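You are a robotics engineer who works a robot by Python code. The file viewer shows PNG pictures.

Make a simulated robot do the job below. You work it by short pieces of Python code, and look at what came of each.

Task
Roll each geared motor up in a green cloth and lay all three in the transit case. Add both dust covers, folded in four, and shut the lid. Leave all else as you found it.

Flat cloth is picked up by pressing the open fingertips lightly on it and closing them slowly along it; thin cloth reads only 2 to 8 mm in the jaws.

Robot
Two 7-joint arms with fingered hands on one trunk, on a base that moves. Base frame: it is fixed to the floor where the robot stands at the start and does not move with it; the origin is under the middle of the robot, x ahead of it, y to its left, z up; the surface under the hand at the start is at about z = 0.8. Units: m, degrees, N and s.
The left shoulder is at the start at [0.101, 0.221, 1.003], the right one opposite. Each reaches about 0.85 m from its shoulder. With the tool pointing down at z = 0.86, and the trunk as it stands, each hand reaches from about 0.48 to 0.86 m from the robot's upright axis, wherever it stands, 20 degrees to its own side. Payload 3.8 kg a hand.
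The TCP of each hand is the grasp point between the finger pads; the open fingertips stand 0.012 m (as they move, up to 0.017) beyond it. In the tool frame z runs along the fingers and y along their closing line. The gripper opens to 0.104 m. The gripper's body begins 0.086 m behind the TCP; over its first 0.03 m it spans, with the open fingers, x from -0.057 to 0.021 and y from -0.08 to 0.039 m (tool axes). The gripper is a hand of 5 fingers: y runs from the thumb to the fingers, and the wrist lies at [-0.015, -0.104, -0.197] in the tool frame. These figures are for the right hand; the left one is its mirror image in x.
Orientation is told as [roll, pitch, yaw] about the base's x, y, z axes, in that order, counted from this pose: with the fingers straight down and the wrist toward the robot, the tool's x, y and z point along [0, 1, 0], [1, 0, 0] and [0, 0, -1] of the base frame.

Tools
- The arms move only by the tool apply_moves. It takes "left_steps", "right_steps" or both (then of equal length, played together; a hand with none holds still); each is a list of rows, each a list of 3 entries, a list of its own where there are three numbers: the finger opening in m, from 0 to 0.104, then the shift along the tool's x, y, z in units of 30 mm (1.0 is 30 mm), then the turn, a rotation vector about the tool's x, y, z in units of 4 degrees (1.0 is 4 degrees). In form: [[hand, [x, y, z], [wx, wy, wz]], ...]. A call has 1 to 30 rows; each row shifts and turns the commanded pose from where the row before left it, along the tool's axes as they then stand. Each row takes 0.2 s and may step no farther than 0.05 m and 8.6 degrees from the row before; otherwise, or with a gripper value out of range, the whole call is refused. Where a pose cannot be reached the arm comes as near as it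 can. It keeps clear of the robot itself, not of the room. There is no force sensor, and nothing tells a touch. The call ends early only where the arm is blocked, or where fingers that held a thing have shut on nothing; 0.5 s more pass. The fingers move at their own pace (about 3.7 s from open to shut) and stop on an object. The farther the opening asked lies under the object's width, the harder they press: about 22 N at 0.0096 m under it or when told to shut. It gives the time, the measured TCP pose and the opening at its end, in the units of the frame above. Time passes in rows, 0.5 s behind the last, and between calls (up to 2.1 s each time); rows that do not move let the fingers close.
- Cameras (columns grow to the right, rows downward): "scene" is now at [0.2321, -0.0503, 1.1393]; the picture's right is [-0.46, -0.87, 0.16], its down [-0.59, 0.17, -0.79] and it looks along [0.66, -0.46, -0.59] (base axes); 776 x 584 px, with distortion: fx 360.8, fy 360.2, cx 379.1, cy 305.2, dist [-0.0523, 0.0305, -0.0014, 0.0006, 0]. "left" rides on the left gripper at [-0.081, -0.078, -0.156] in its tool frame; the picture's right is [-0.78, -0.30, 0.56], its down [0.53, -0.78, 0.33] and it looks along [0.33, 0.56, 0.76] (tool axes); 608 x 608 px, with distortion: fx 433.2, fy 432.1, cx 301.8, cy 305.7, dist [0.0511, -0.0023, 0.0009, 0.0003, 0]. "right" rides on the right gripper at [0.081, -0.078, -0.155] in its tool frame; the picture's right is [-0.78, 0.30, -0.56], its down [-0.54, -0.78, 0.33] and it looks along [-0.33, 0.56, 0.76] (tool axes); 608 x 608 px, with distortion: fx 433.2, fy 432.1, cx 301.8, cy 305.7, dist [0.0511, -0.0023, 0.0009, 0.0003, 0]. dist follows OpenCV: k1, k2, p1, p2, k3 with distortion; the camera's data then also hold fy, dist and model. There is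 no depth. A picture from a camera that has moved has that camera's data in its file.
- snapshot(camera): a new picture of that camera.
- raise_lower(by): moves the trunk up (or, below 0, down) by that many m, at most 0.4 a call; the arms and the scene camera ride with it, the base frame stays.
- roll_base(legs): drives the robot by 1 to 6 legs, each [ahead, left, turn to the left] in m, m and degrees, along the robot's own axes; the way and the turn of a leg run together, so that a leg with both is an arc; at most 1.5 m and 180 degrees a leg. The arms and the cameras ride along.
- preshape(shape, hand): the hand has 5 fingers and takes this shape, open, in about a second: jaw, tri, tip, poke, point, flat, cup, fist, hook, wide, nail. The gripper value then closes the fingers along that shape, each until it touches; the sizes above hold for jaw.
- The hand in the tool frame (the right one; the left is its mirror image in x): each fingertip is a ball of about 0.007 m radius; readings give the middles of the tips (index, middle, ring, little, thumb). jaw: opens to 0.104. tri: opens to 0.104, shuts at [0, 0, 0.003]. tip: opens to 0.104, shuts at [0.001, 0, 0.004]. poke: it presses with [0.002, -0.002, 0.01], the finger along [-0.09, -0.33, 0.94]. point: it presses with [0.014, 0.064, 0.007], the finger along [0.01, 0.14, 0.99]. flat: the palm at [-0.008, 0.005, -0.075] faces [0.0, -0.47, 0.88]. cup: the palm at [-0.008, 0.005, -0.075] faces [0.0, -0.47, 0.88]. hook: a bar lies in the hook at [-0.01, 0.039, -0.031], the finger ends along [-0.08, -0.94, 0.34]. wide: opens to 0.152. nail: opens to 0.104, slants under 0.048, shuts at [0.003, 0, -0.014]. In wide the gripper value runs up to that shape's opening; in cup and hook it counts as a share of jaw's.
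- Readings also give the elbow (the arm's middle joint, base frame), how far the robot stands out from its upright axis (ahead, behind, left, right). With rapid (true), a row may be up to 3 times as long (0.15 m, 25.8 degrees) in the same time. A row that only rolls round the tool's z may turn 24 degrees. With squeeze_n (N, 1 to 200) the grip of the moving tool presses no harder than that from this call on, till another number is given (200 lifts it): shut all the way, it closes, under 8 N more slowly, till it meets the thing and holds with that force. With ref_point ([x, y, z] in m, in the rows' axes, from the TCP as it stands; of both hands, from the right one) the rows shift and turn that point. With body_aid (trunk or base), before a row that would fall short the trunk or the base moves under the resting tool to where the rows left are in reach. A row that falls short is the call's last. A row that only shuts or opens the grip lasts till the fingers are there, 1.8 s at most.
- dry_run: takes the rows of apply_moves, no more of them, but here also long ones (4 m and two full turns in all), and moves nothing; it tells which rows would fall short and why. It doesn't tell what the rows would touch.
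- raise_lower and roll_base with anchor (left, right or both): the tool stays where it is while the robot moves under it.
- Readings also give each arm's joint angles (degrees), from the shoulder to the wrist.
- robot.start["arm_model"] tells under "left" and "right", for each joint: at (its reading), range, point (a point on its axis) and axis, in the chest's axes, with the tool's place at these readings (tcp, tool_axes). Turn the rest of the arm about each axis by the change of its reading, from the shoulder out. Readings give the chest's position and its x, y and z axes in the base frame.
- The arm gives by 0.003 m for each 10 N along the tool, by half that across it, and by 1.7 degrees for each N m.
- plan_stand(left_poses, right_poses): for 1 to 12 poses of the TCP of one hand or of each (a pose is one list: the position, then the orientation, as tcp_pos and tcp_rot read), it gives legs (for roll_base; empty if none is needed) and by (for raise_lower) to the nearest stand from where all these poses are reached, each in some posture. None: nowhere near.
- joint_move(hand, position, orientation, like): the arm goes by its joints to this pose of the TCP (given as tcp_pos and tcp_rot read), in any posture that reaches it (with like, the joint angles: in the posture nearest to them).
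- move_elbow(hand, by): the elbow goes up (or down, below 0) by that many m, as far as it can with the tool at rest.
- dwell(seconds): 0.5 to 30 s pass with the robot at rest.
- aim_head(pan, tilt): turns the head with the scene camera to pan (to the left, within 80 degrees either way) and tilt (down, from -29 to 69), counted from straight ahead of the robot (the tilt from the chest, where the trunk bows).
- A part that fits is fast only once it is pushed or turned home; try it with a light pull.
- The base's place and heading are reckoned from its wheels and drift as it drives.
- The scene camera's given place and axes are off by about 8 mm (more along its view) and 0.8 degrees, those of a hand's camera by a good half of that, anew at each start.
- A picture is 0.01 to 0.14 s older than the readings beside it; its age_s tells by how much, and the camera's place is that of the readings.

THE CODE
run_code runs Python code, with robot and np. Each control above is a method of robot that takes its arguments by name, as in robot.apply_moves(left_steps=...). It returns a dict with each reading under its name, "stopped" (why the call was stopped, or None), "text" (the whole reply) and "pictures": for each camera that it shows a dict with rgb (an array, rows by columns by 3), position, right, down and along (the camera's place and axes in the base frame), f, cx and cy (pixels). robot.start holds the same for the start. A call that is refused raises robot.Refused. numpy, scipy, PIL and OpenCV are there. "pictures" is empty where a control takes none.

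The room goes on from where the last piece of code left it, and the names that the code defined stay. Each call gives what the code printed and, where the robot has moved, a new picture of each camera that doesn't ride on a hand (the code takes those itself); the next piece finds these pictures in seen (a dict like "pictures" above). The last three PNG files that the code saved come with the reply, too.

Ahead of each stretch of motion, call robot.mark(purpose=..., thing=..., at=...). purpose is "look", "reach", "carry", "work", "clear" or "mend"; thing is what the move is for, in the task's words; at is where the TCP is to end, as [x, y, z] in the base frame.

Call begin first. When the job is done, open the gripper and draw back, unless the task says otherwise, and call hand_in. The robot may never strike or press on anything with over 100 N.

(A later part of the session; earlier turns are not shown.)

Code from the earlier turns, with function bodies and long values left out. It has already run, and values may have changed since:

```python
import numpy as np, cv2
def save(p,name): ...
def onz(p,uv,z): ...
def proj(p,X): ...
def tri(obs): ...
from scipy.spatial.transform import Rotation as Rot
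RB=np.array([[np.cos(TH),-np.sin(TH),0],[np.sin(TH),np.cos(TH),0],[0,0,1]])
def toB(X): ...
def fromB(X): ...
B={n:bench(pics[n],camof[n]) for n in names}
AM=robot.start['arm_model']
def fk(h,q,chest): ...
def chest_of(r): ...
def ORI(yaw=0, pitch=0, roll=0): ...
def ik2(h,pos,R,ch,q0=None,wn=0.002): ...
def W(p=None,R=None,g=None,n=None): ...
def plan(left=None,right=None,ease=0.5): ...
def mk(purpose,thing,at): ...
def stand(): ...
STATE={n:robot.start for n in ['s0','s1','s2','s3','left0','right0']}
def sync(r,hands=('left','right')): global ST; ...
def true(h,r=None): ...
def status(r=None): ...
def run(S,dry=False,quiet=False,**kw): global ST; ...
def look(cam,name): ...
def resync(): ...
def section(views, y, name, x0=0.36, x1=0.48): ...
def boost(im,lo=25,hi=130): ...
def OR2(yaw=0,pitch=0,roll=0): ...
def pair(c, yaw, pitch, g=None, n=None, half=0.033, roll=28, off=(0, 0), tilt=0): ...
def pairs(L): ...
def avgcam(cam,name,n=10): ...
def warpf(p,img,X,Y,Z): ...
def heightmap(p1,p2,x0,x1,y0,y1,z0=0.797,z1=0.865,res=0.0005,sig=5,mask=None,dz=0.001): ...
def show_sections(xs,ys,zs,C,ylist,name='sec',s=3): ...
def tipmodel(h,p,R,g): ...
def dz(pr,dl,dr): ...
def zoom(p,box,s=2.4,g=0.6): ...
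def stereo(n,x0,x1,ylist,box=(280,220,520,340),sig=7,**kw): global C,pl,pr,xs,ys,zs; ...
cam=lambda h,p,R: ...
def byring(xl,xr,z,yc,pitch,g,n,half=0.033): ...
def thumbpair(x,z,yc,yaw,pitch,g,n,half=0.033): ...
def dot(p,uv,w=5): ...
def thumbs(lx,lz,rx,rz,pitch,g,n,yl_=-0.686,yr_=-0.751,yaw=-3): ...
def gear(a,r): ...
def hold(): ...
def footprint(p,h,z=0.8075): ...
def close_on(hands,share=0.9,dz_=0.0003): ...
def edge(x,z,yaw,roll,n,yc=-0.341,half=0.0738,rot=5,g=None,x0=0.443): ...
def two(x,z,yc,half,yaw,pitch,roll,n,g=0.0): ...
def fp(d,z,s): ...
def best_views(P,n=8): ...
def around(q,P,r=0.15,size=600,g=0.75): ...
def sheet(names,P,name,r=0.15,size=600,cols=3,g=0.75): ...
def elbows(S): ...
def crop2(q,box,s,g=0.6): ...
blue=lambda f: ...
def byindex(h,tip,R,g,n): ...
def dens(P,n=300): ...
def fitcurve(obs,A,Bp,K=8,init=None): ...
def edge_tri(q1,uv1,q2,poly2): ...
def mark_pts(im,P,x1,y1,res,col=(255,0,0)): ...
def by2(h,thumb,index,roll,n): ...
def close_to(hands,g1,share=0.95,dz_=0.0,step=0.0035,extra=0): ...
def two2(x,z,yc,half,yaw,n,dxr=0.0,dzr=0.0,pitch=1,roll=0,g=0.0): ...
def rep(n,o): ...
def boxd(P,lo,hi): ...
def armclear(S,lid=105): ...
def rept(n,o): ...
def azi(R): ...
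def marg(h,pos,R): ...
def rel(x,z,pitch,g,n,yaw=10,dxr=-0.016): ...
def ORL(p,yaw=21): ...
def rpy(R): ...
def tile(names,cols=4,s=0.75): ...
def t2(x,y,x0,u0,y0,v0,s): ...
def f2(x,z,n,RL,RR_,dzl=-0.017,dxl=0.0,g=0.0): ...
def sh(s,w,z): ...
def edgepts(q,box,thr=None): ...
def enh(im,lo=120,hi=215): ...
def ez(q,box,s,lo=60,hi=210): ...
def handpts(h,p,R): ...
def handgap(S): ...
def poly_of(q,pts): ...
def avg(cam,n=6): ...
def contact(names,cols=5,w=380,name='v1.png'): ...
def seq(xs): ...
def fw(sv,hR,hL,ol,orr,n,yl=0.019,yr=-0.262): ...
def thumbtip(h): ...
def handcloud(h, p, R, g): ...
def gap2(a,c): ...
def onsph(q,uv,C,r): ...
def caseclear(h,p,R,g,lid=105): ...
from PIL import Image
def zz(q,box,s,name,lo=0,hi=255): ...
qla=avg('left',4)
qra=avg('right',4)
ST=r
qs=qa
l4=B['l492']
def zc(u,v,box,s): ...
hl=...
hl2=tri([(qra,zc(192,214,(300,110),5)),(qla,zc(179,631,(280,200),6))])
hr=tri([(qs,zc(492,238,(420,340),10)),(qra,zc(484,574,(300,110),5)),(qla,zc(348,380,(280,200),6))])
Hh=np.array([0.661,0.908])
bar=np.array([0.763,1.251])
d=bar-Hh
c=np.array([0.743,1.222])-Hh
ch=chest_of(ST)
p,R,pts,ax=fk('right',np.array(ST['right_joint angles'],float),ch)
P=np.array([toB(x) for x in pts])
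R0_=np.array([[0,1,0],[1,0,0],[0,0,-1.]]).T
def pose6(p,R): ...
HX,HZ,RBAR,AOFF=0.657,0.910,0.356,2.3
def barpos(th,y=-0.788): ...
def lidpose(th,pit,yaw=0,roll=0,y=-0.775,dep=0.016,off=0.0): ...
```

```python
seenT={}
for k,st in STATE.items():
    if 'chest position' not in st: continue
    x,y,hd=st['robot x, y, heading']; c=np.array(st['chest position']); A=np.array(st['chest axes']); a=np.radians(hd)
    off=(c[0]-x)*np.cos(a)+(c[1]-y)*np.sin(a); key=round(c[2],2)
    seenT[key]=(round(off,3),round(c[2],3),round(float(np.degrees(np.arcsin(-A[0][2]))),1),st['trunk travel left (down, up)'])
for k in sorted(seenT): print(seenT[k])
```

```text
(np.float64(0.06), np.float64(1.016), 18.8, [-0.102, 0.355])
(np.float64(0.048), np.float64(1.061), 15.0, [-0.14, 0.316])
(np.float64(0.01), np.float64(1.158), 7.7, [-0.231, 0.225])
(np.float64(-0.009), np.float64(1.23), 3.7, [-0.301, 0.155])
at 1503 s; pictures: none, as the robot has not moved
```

```python
def chest_at(x,y,hd,z=1.36):
    off=np.interp(z,[1.061,1.158,1.23,1.3,1.383],[0.048,0.01,-0.009,-0.022,-0.03]); pt=np.interp(z,[1.061,1.158,1.23,1.3,1.383],[15,7.7,3.7,1.0,0])
    a=np.radians(hd); Rb=Rot.from_euler('z',hd,degrees=True).as_matrix()@Rot.from_euler('y',pt,degrees=True).as_matrix()
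    return fromB([x+off*np.cos(a),y+off*np.sin(a),z]),RB@Rb
def evalarc(x,y,hd,z,f,yaw=0,roll=0,h='right',yy=-0.78,verbose=False):
    ch=chest_at(x,y,hd,z); q=np.array(ST[h+'_joint angles'],float); out=[]
    for t in (105,90,75,60,45,30,15,0):
        p,R=lidpose(t,f(t),yaw(t) if callable(yaw) else yaw,roll,yy); q,ep,er,mg,pts=ik2(h,fromB(p),RB@R,ch,q); P=np.array([toB(v) for v in pts])
        A,ra=handcloud(h,p,R,0.004); seg=P[3]+(P[5]-P[3])*np.linspace(0,1,8)[:,None]; Z=np.vstack([A,seg]); rr=np.r_[ra,np.full(8,0.045)]
        c=toB(ch[0]); dtr=(np.hypot(Z[:,0]-c[0],Z[:,1]-c[1])-rr).min()
        out.append((t,ep,mg,np.linalg.norm(P[5]-P[1]),dtr))
        if verbose: print(t,q.round(),round(ep,4),round(mg),'elb',P[3].round(2),'wr',P[5].round(2),round(dtr,3))
    o=np.array(out); return 'err %.3f marg %3.0f reach %.3f-%.3f axis %.3f'%(o[:,1].max(),o[:,2].min(),o[:,3].min(),o[:,3].max(),o[:,4].min())
print(stand())
for st_ in ((-0.031,-0.726,-0.9),(-0.031,-0.726,15),(-0.031,-0.726,25),(-0.05,-0.70,25),(-0.031,-0.6,15),(0.0,-0.5,10),(0.05,-0.4,0)):
    for nm,f in (('35-30',lambda t:30+5*t/105),('45-32',lambda t:32+13*t/105)):
        print(st_,nm,evalarc(*st_,1.36,f))
```

```text
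(array([-0.03051588, -0.72542736]), np.float64(-0.8599834575593608))
(-0.031, -0.726, -0.9) 35-30 err 0.000 marg   9 reach 0.294-0.615 axis 0.144
(-0.031, -0.726, -0.9) 45-32 err 0.000 marg  10 reach 0.298-0.606 axis 0.141
(-0.031, -0.726, 15) 35-30 err 0.002 marg   1 reach 0.255-0.554 axis 0.141
(-0.031, -0.726, 15) 45-32 err 0.000 marg   1 reach 0.257-0.545 axis 0.138
(-0.031, -0.726, 25) 35-30 err 0.023 marg   1 reach 0.255-0.516 axis 0.138
(-0.031, -0.726, 25) 45-32 err 0.021 marg   1 reach 0.255-0.507 axis 0.135
(-0.05, -0.7, 25) 35-30 err 0.025 marg   1 reach 0.255-0.529 axis 0.165
(-0.05, -0.7, 25) 45-32 err 0.024 marg   1 reach 0.255-0.520 axis 0.162
(-0.031, -0.6, 15) 35-30 err 0.040 marg   1 reach 0.255-0.536 axis 0.211
(-0.031, -0.6, 15) 45-32 err 0.039 marg   1 reach 0.255-0.526 axis 0.209
(0.0, -0.5, 10) 35-30 err 0.028 marg   1 reach 0.255-0.530 axis 0.247
(0.0, -0.5, 10) 45-32 err 0.027 marg   1 reach 0.255-0.520 axis 0.245
(0.05, -0.4, 0) 35-30 err 0.000 marg   2 reach 0.259-0.541 axis 0.306
(0.05, -0.4, 0) 45-32 err 0.000 marg   2 reach 0.260-0.531 axis 0.305
at 1503 s; pictures: none, as the robot has not moved
```

```python
mk('clear','beige dust cover',[0.53,-0.86,1.03])
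L1=[(W([0.49,-0.66,1.0],ORI(-48,35,0),0.035,5),W([0.51,-0.925,0.96],ORI(4,18,-4),0.022,5)),
    (W([0.42,-0.40,1.0],ORI(-15,35,0),0.05,9),W([0.53,-0.85,1.05],ORI(0,32,0),0.03,9))]
S=plan(**pairs(L1))
for h in S: print(h,min(min((v[0],k) for k,v in caseclear(h,*s).items() if k!='blue') for s in S[h]))
print(min(float(gap2(a,c)[0]) for a,c in zip(S['left'],S['right'])))
if run(S,dry=True):
    armclear(S); elbows(S); run(S)
    mk('reach','lid handle of the transit case',[0.53,-0.85,1.27])
    r=robot.raise_lower(by=0.215); sync(r); status(); print(r['chest position'],r['chest axes'],r['trunk travel left (down, up)'],toB(r['chest position']))
    q=look('scene','s506'); qr=look('right','r506'); ql=look('left','l506')
```

```text
left (0.07, 'left')
right (0.022, 'right')
0.137
14 rows: every row is in reach
left axis to case (np.float64(0.155), 0, 23) lid (np.float64(0.258), 0, 23) table (np.float64(0.26), 0, 23)
right axis to case (np.float64(0.168), 0, 23) lid (np.float64(0.331), 0, 23) table (np.float64(0.273), 0, 23)
left elbow zmin 1.07 end [-0.07 -0.23  1.19] margin 6.0 j 3 qend [ 78. 115. -85. 138.  15. -10.  74.]
right elbow zmin 1.15 end [ 0.21 -1.17  1.16] margin 17.0 j 3 qend [101.  54. -92. 127.  24. -73.  84.]
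left B [ 0.4202 -0.3991  0.9992] lag [ 0.   0.8 -0.9] ang 0.4 w 0.0495 q [ 78 116 -84 138  22  -8  67] elb [-0.07 -0.23  1.19]
right B [ 0.5297 -0.8478  1.0507] lag [-0.3  2.1  0.8] ang 0.3 w 0.0284 q [104  54 -95 127  24 -72  85] elb [ 0.21 -1.17  1.17]
t 1506.5 stopped None
left B [ 0.4205 -0.3988  1.2127] lag [0. 0. 0.] ang 0.0 w 0.0495 q [ 70 106 -84 131  18 -12  70] elb [-0.07 -0.22  1.4 ]
right B [ 0.5309 -0.8499  1.2661] lag [0. 0. 0.] ang 0.0 w 0.0284 q [ 55  43 -52 118  13 -75  59] elb [ 0.18 -1.13  1.26]
t 1509.7 stopped None
[-0.167, -0.7061, 1.3768] [[0.9864, -0.1643, -0.0008], [0.1643, 0.9864, -0.0001], [0.0008, -0.0001, 1.0]] [-0.446, 0.01] [-0.05934342 -0.72621676  1.3768    ]
at 1510 s; pictures: scene, s506.png, r506.png, l506.png
```

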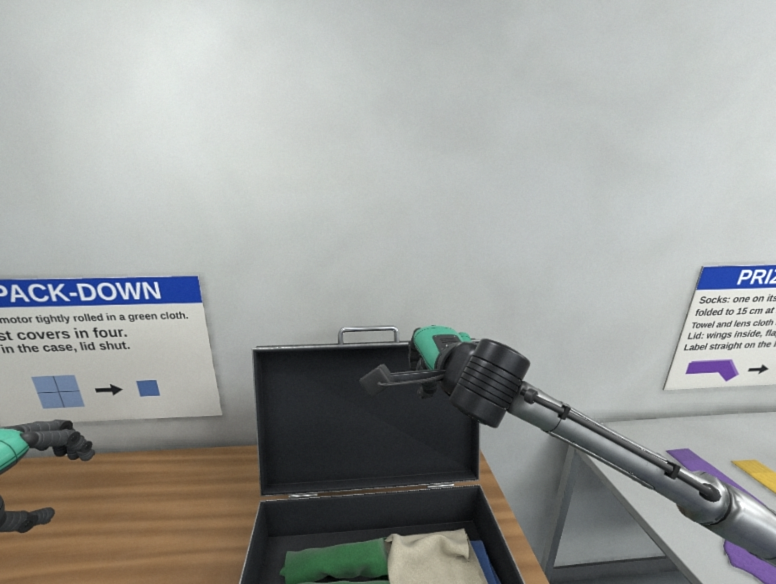

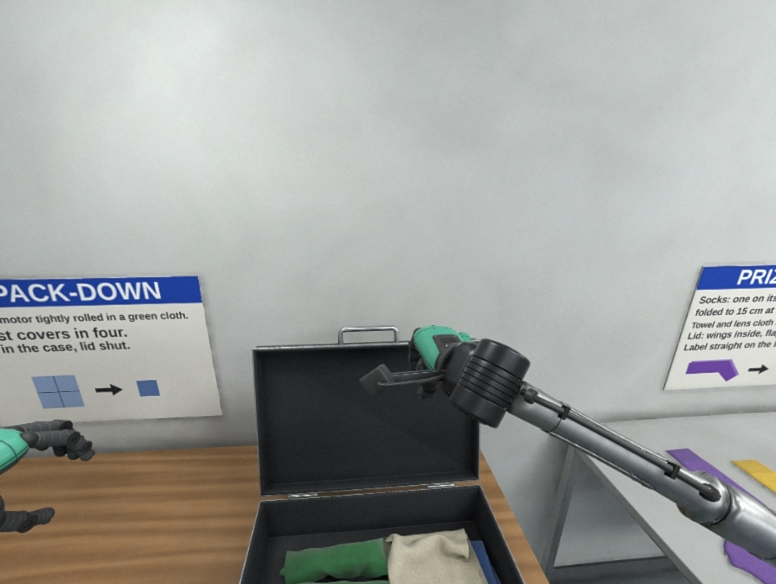

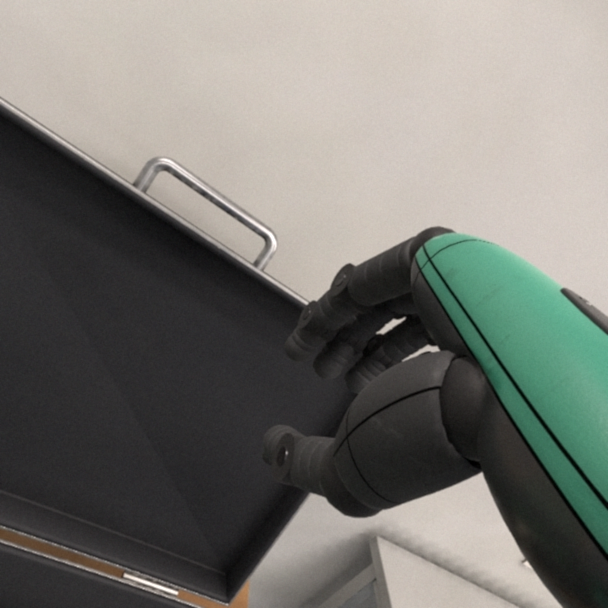

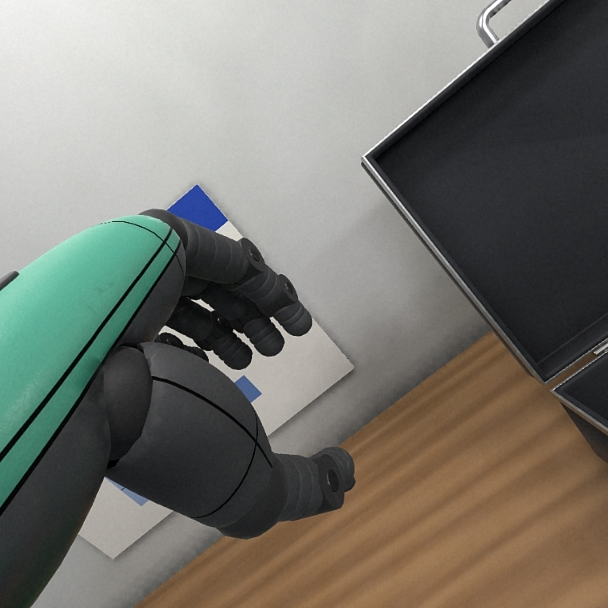

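```python
def overlay(q,Ps,box,s,name,lo=0,hi=255):
    im=np.array(q['rgb']).astype(float); x0,y0,x1,y1=box; c=np.clip((im[y0:y1,x0:x1]-lo)/(hi-lo),0,1)*255
    im=np.array(Image.fromarray(c.astype(np.uint8)).resize(((x1-x0)*s,(y1-y0)*s),Image.BICUBIC))
    for uv in proj(q,np.array(Ps)): cv2.circle(im,(int(round((uv[0]+0.5-x0)*s)),int(round((uv[1]+0.5-y0)*s))),2,(255,0,0),-1)
    Image.fromarray(im).save(name+'.png')
Ps=[barpos(105,y) for y in np.linspace(-0.728,-0.847,9)]
print(Ps[0])
overlay(qr,Ps,(120,140,300,290),5,'z1'); overlay(ql,Ps,(460,0,540,60),9,'z2'); overlay(q,Ps,(325,315,415,355),10,'z3')
for nm,f in (('35-30',lambda t:30+5*t/105),('45-32',lambda t:32+13*t/105),('45-40',lambda t:40+5*t/105)):
    p,R=lidpose(105,f(105),y=-0.78)
    ws=[W(p-R[:,2]*0.05,R,0.03),W(p,R,0.02,3)]+[W(*lidpose(t,f(t),y=-0.78),0.004,2) for t in (95,85,75,65,55,45,35,25,15,7,0)]
    S=plan(right=ws); print(nm); run(S,dry=True); elbows(S)
```

```text
[ 0.76286546 -0.728       1.24989484]
35-30
33 rows: every row is in reach
right elbow zmin 1.14 end [ 0.06 -1.1   1.14] margin 11.0 j 3 qend [ 20.  37. -87. 110. -48. -76. 101.]
45-32
33 rows: every row is in reach
right elbow zmin 1.13 end [ 0.05 -1.1   1.13] margin 11.0 j 3 qend [ 16.  36. -84. 109. -52. -75. 101.]
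45-40
33 rows: every row is in reach
right elbow zmin 1.13 end [ 0.04 -1.09  1.13] margin 13.0 j 3 qend [ 14.  35. -86. 104. -63. -76. 107.]
at 1510 s; pictures: scene, z1.png, z2.png, z3.png
```

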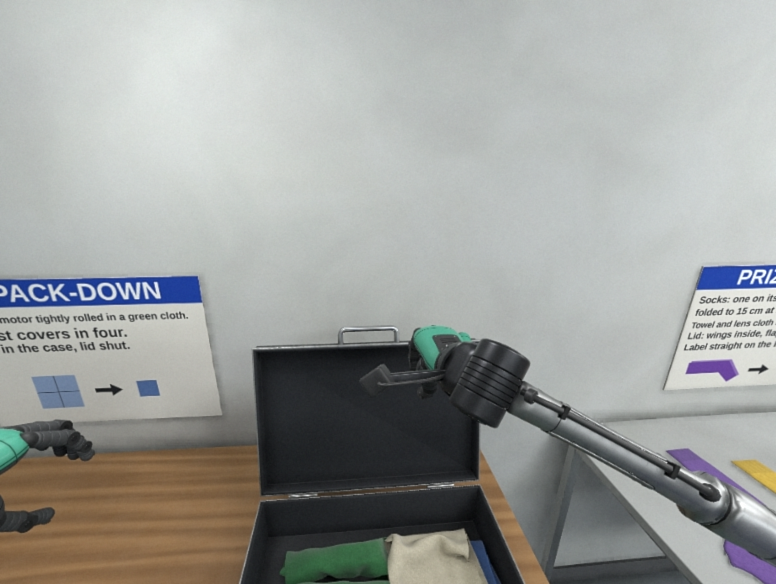

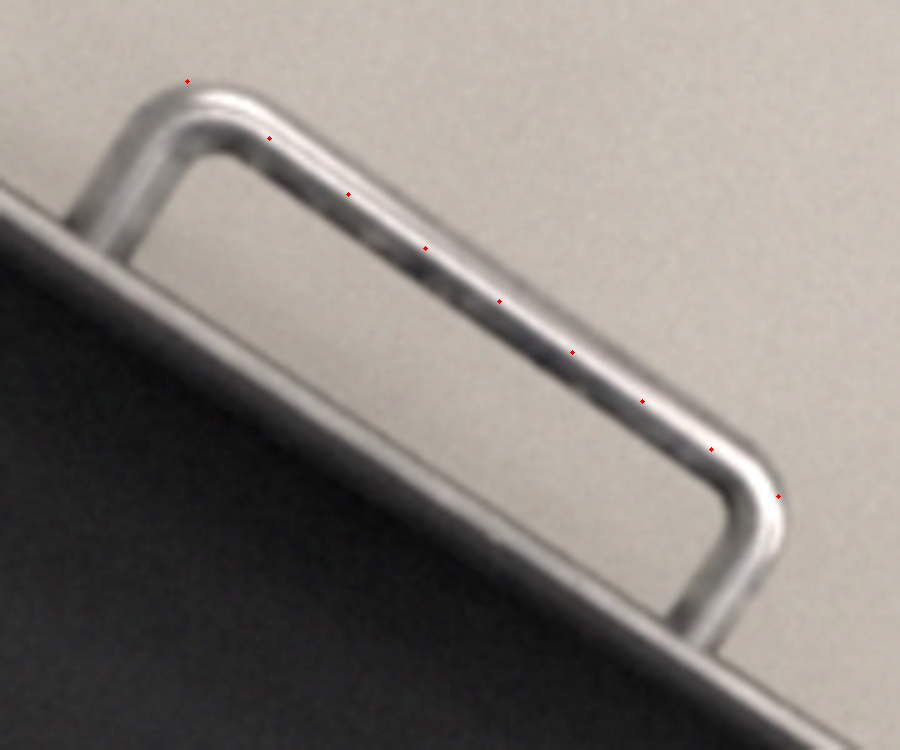

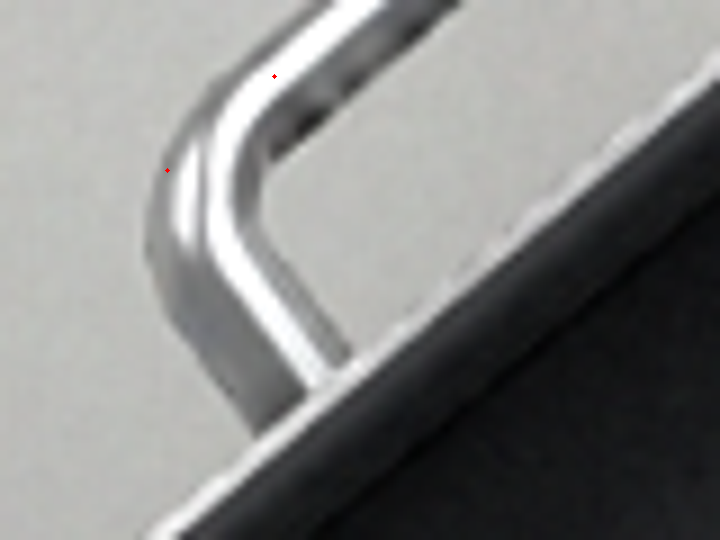

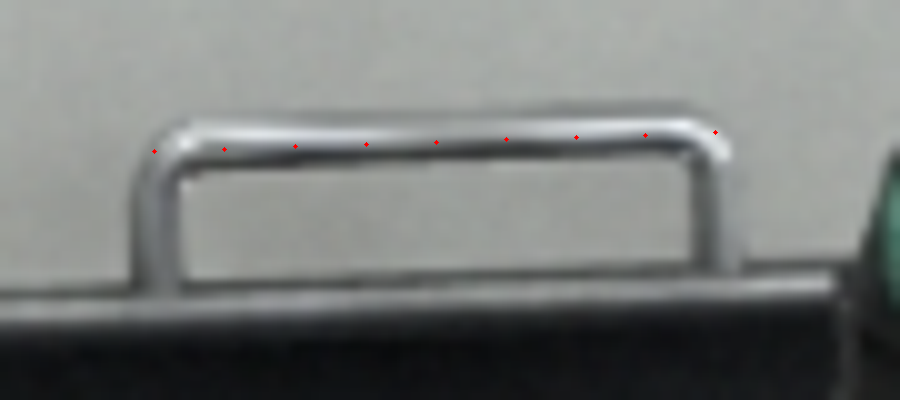

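```python
def toolplane(qn,h,x0,name,res=0.0002):
    qq=B[qn]; p,R=true(h,STATE[qn]); ys=np.arange(0.07,-0.07,-res); zs=np.arange(-0.10,0.03,res); Y,Z=np.meshgrid(ys,zs)
    P=p+np.c_[np.full(Y.size,x0),Y.ravel(),Z.ravel()]@R.T; uv=proj(qq,P).astype(np.float32)
    im=cv2.remap(np.clip(qq['rgb'].astype(float)*2.0,0,255).astype(np.uint8),uv[:,0].reshape(Y.shape),uv[:,1].reshape(Y.shape),cv2.INTER_CUBIC)
    for y in np.arange(-0.06,0.07,0.01): c=int((0.07-y)/res); cv2.line(im,(c,0),(c,im.shape[0]),(255,255,0) if abs(y)<1e-6 else (120,120,0),1); cv2.putText(im,str(round(y*1000)),(c+2,12),0,0.4,(255,0,0),1)
    for z in np.arange(-0.09,0.03,0.01): r=int((z+0.10)/res); cv2.line(im,(0,r),(im.shape[1],r),(255,255,0) if abs(z)<1e-6 else (120,120,0),1); cv2.putText(im,str(round(z*1000)),(2,r-2),0,0.4,(255,0,0),1)
    Image.fromarray(im).save(name+'.png'); print(((qq['position']-p)@R).round(3))
toolplane('l504','right',0.005,'z1'); toolplane('l503','right',0.003,'z2')
```

```text
[ 0.274 -0.045 -0.191]
[ 0.176 -0.097 -0.135]
at 1510 s; pictures: z1.png, z2.png
```

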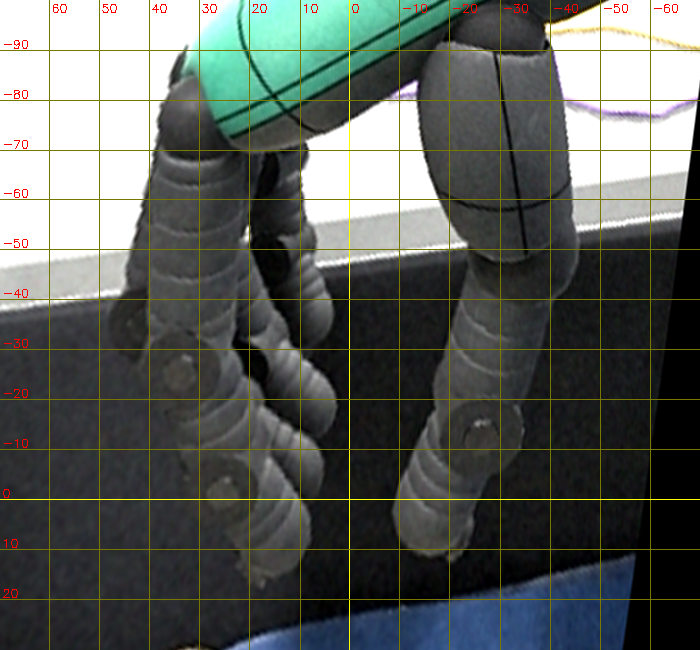

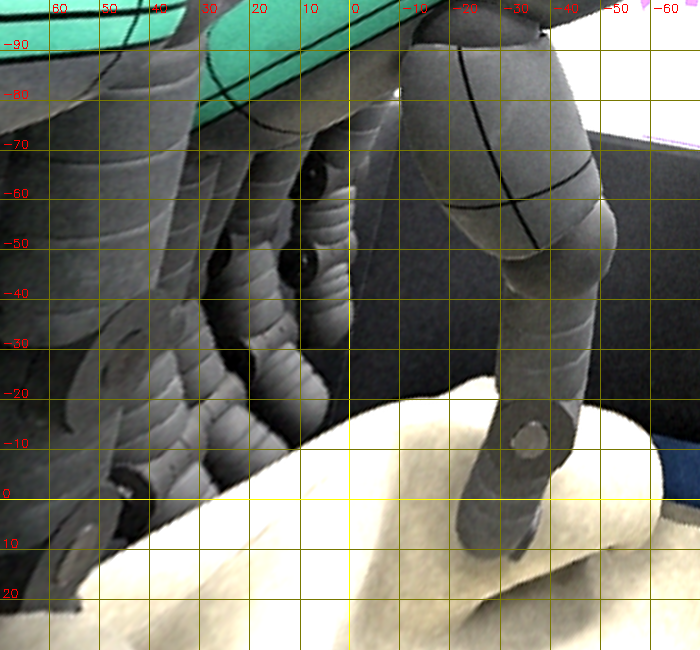

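```python
PH=37; YY=-0.775
mk('reach','lid handle of the transit case',lidpose(105,PH,y=YY,dep=0.0125)[0])
r=robot.aim_head(pan=-5,tilt=47); ST=r
q=look('scene','s507'); qin=avg('scene',4)
p1,R=lidpose(105,PH,y=YY,dep=-0.028,off=0.004)
ws=[W([0.655,-0.805,1.292],ORI(0,35,0),0.034,6),W(p1,R,0.034,6)]
S=plan(right=ws); print([caseclear('right',*s)['lid'][0] for s in S['right']])
if run(S,dry=True):
    run(S,squeeze_n=200)
    q=look('scene','s508'); qr=look('right','r508'); ql=look('left','l508')
    zz(qin,(240,290,540,480),4,'z1',0,200); overlay(qr,Ps,(0,150,450,608),2,'z2'); save(ql,'l508')
```

```text
[0.18, 0.163, 0.145, 0.126, 0.111, 0.098, 0.086, 0.075, 0.064, 0.05, 0.038, 0.031]
12 rows: every row is in reach
left B [ 0.4206 -0.3983  1.2133] lag [0.  0.4 0.6] ang 0.1 w 0.0495 q [ 70 107 -83 131  19 -12  70] elb [-0.07 -0.22  1.4 ]
right B [ 0.7497 -0.7743  1.2758] lag [0.4 0.8 1.1] ang 0.2 w 0.0323 q [ 75   6 -57  48   6 -44  52] elb [ 0.27 -0.96  1.32]
t 1513.9 stopped None
at 1514 s; pictures: scene, z1.png, z2.png, l508.png
```

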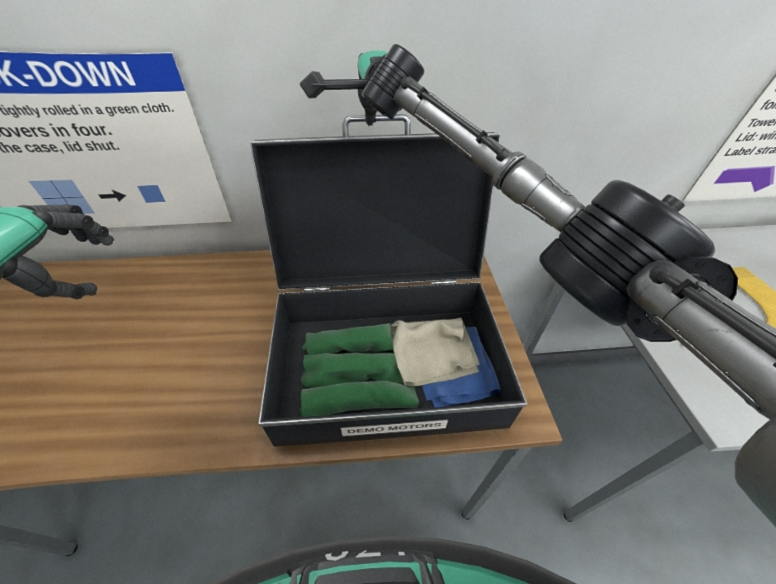

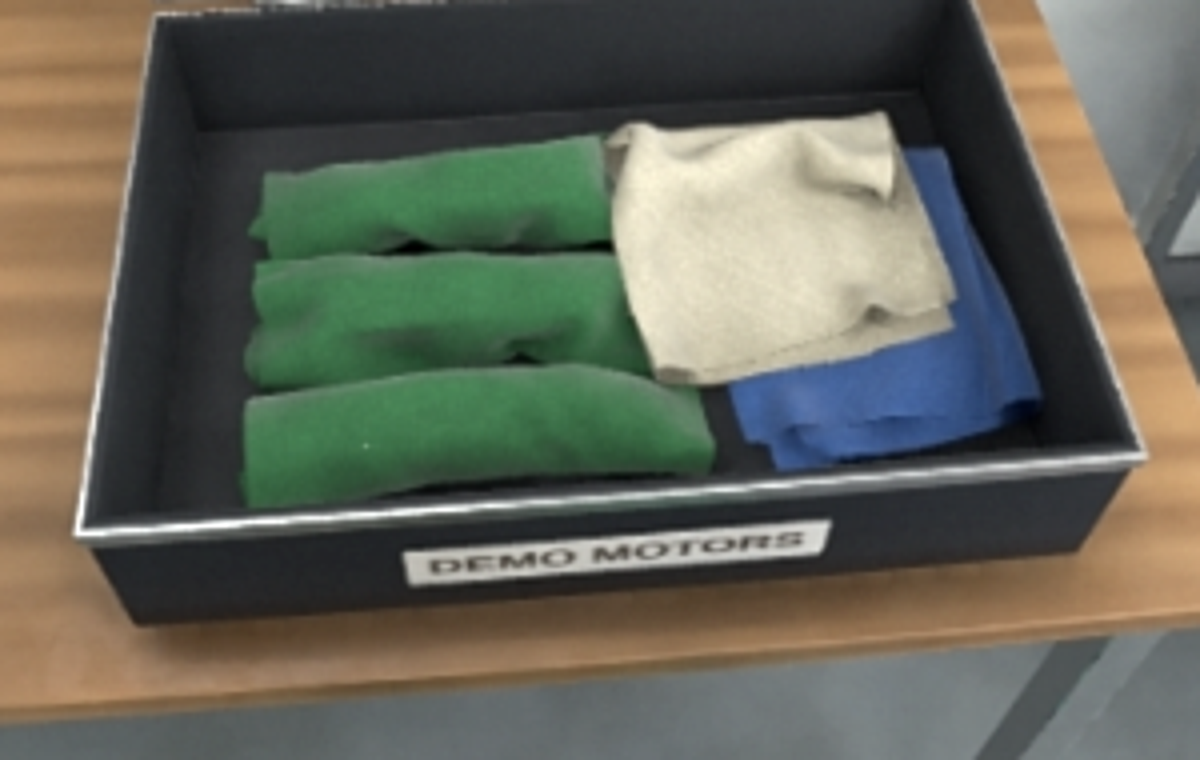

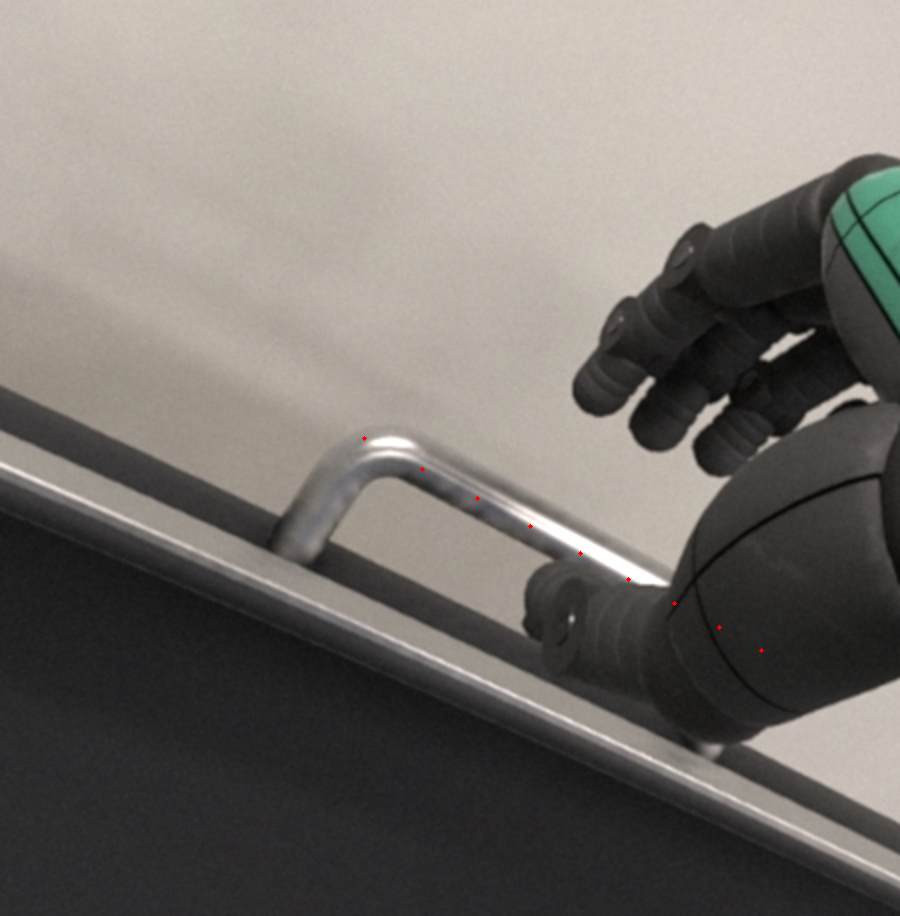

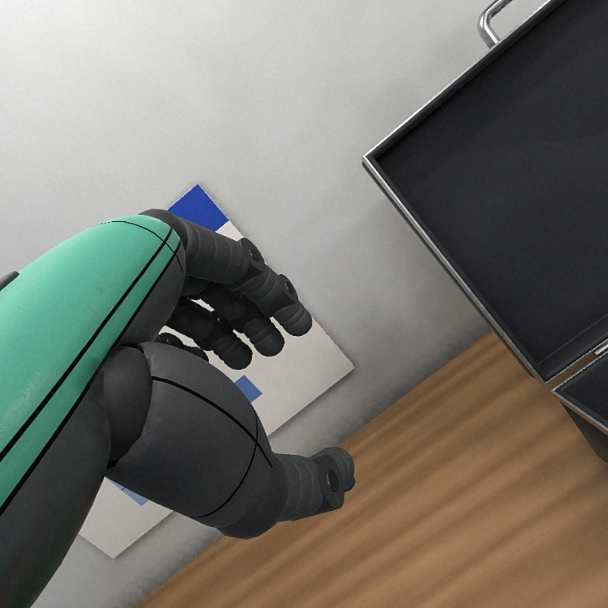

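```python
mk('reach','lid handle of the transit case',lidpose(105,PH,y=YY,dep=0.0125)[0])
ws=[W(*lidpose(105,PH,y=YY,dep=0.006,off=0.0065),0.028,5),W(*lidpose(105,PH,y=YY,dep=0.0115,off=0.002),0.012,3),W(*lidpose(105,PH,y=YY,dep=0.0125,off=0.0),0.0,3),W(n=1)]
S=plan(right=ws)
if run(S,dry=True):
    run(S)
    print(np.array(ST['right_fingertips']))
    q=look('scene','s509'); qr=look('right','r509')
    zz(q,(320,40,440,160),7,'z1',0,220); overlay(qr,Ps,(100,200,450,560),3,'z2',0,200)
```

```text
12 rows: every row is in reach
left B [ 0.4209 -0.3986  1.2132] lag [0.4 0.2 0.5] ang 0.1 w 0.0495 q [ 69 107 -83 131  19 -12  70] elb [-0.07 -0.22  1.4 ]
right B [ 0.771  -0.7743  1.241 ] lag [0.5 0.8 0.9] ang 0.6 w 0.004 q [ 76   0 -57  33   4 -34  53] elb [ 0.27 -0.92  1.32]
t 1517.2 stopped None
[[ 0.0078  0.0043  0.0031]
 [-0.0101  0.0047  0.0022]
 [-0.028   0.0047  0.001 ]
 [-0.0433  0.0109 -0.0116]
 [ 0.0015 -0.0054  0.0014]]
at 1517 s; pictures: scene, r509.png, z1.png, z2.png
```

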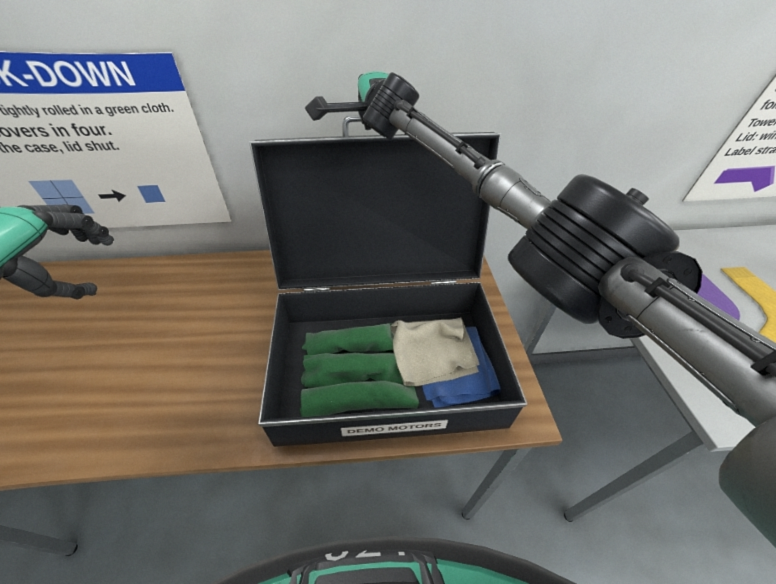

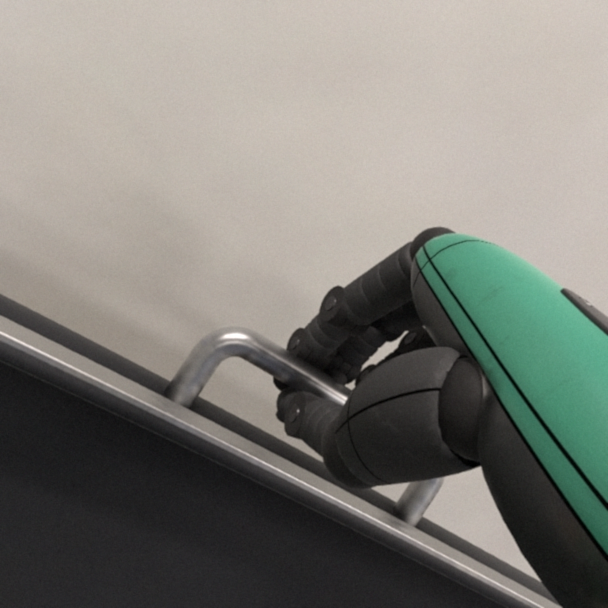

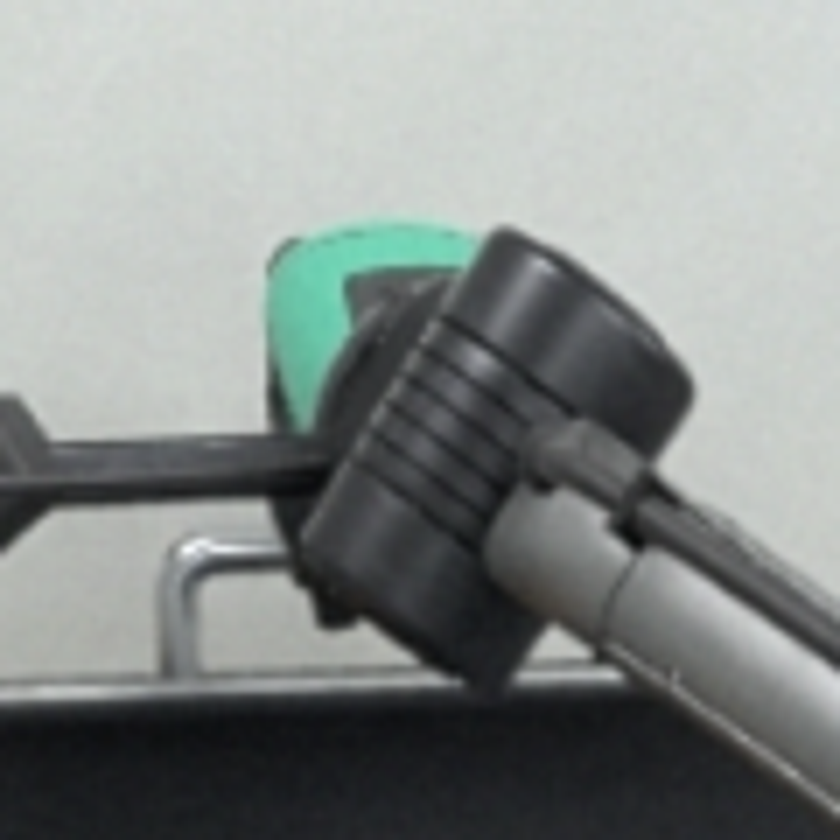

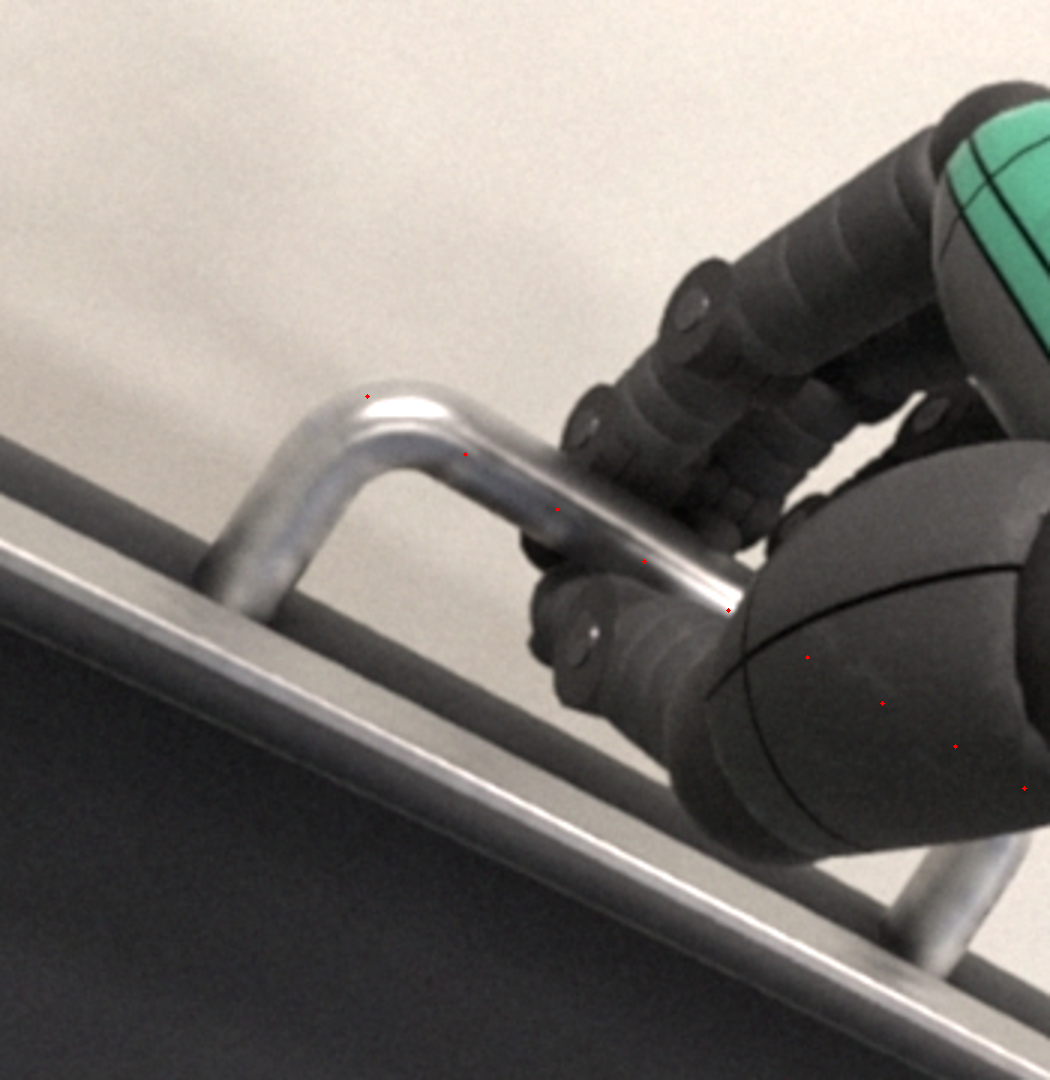

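```python
mk('work','lid of the transit case',lidpose(0,PH,y=YY,dep=0.0125)[0])
def arcrows(ths): return {'right':[(*lidpose(t,PH,y=YY,dep=0.0125),0.0) for t in ths]}
ths=[104,102,99,95.5,91.5,87.5,83.5,79.5,75.5,71.5,67.5,63.5,59.5,55.5,51.5,48,45.5,44]
S=arcrows(ths)
if run(S,dry=True):
    run(S)
    print(np.array(ST['right_fingertips']))
    q=look('scene','s510'); qr=look('right','r510'); ql=look('left','l510')
    overlay(qr,[barpos(44,y) for y in np.linspace(-0.728,-0.847,9)],(100,200,450,560),3,'z2',0,200); save(ql,'l510'); save(qr,'r510')
```

```text
18 rows: every row is in reach
left B [ 0.4217 -0.3974  1.2124] lag [ 1.1  1.4 -0.3] ang 0.1 w 0.0495 q [ 70 107 -83 131  19 -12  70] elb [-0.07 -0.22  1.4 ]
right B [ 0.4188 -0.7727  1.1575] lag [0.2 2.1 0.1] ang 0.6 w 0.0 q [ 39  38 -69 131 -21 -84  74] elb [ 0.14 -1.11  1.19]
t 1521.3 stopped None
[[ 0.0034  0.0049  0.0027]
 [-0.0113  0.0005  0.0014]
 [-0.0281  0.0028 -0.0003]
 [-0.0412  0.0096 -0.0117]
 [ 0.0005 -0.0049  0.0018]]
at 1521 s; pictures: scene, z2.png, l510.png, r510.png
```

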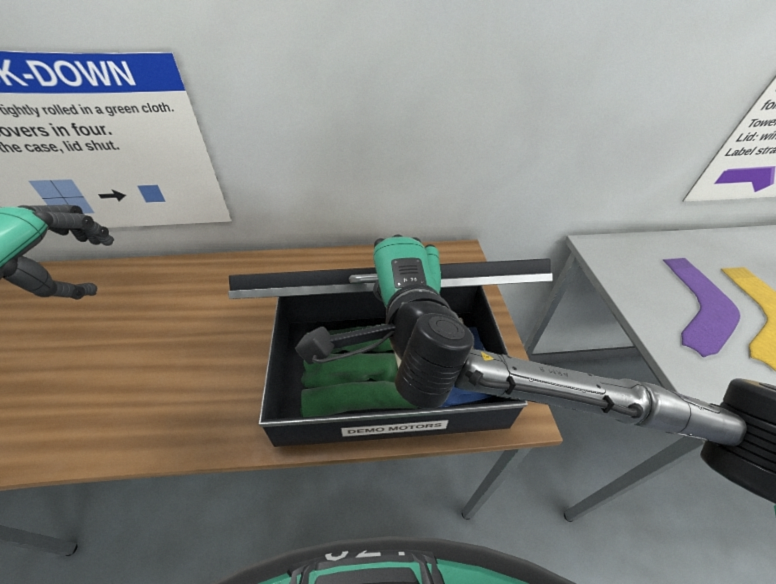

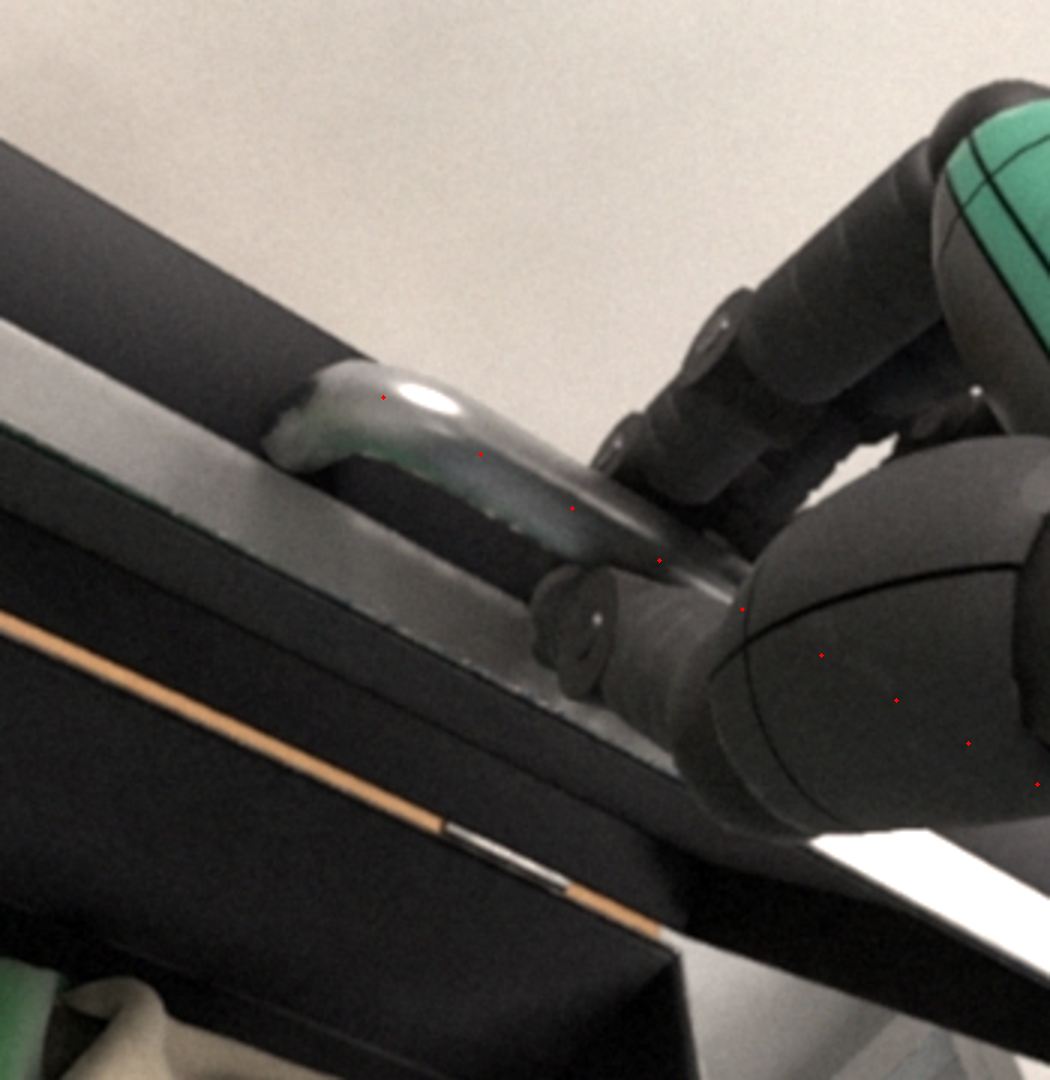

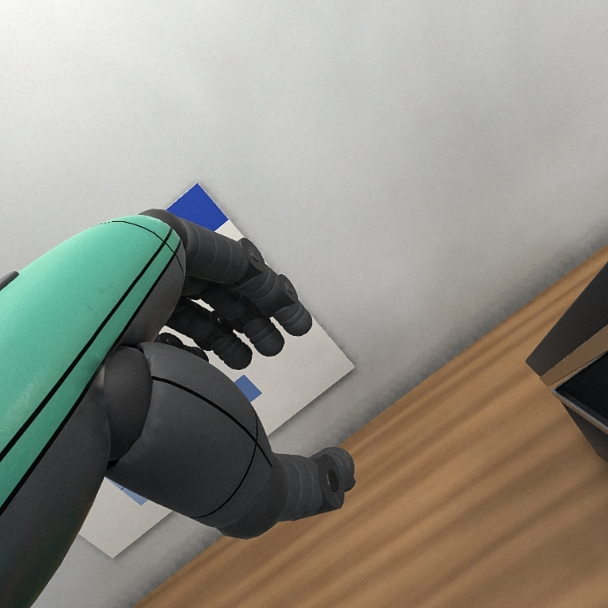

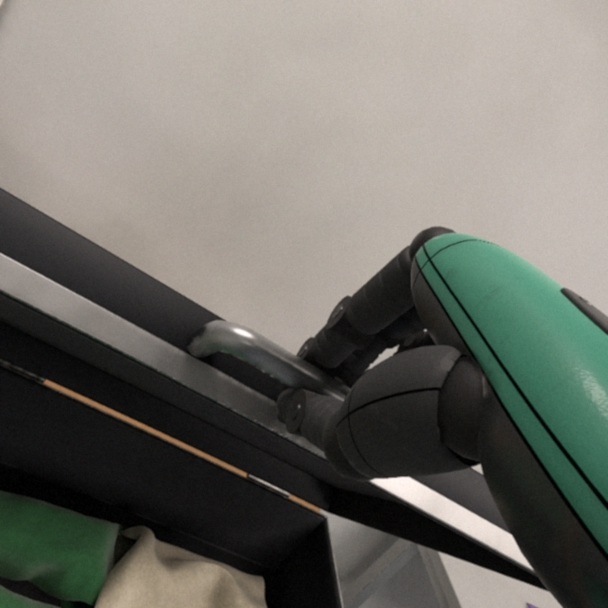

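```python
mk('work','lid of the transit case',lidpose(0,PH,y=YY,dep=0.0125)[0])
ths=[42.5,40,36.5,32.5,28.5,24.5,20.5,16.7,13.2,10,7.3,5.1,3.4,2.1,1.1,0.4,-0.1]
S=arcrows(ths)
if run(S,dry=True):
    run(S)
    print(np.array(ST['right_fingertips']))
    q=look('scene','s511'); qr=look('right','r511'); ql=look('left','l511')
    zz(q,(230,270,560,470),3,'z1',0,220); save(ql,'l511'); save(qr,'r511')
```

```text
17 rows: every row is in reach
left B [ 0.422  -0.3982  1.2127] lag [1.4 0.5 0. ] ang 0.1 w 0.0495 q [ 70 107 -83 131  19 -12  70] elb [-0.07 -0.22  1.4 ]
right B [ 0.3107 -0.773   0.9172] lag [2.2 1.7 3.6] ang 0.8 w 0.0 q [ 20  36 -91 106 -57 -79 106] elb [ 0.06 -1.09  1.14]
t 1525.2 stopped None
[[ 0.0039  0.0046  0.0039]
 [-0.0113  0.0005  0.0014]
 [-0.0272 -0.001  -0.0004]
 [-0.0443  0.0092 -0.0112]
 [ 0.0003 -0.0035  0.0019]]
at 1525 s; pictures: scene, z1.png, l511.png, r511.png
```

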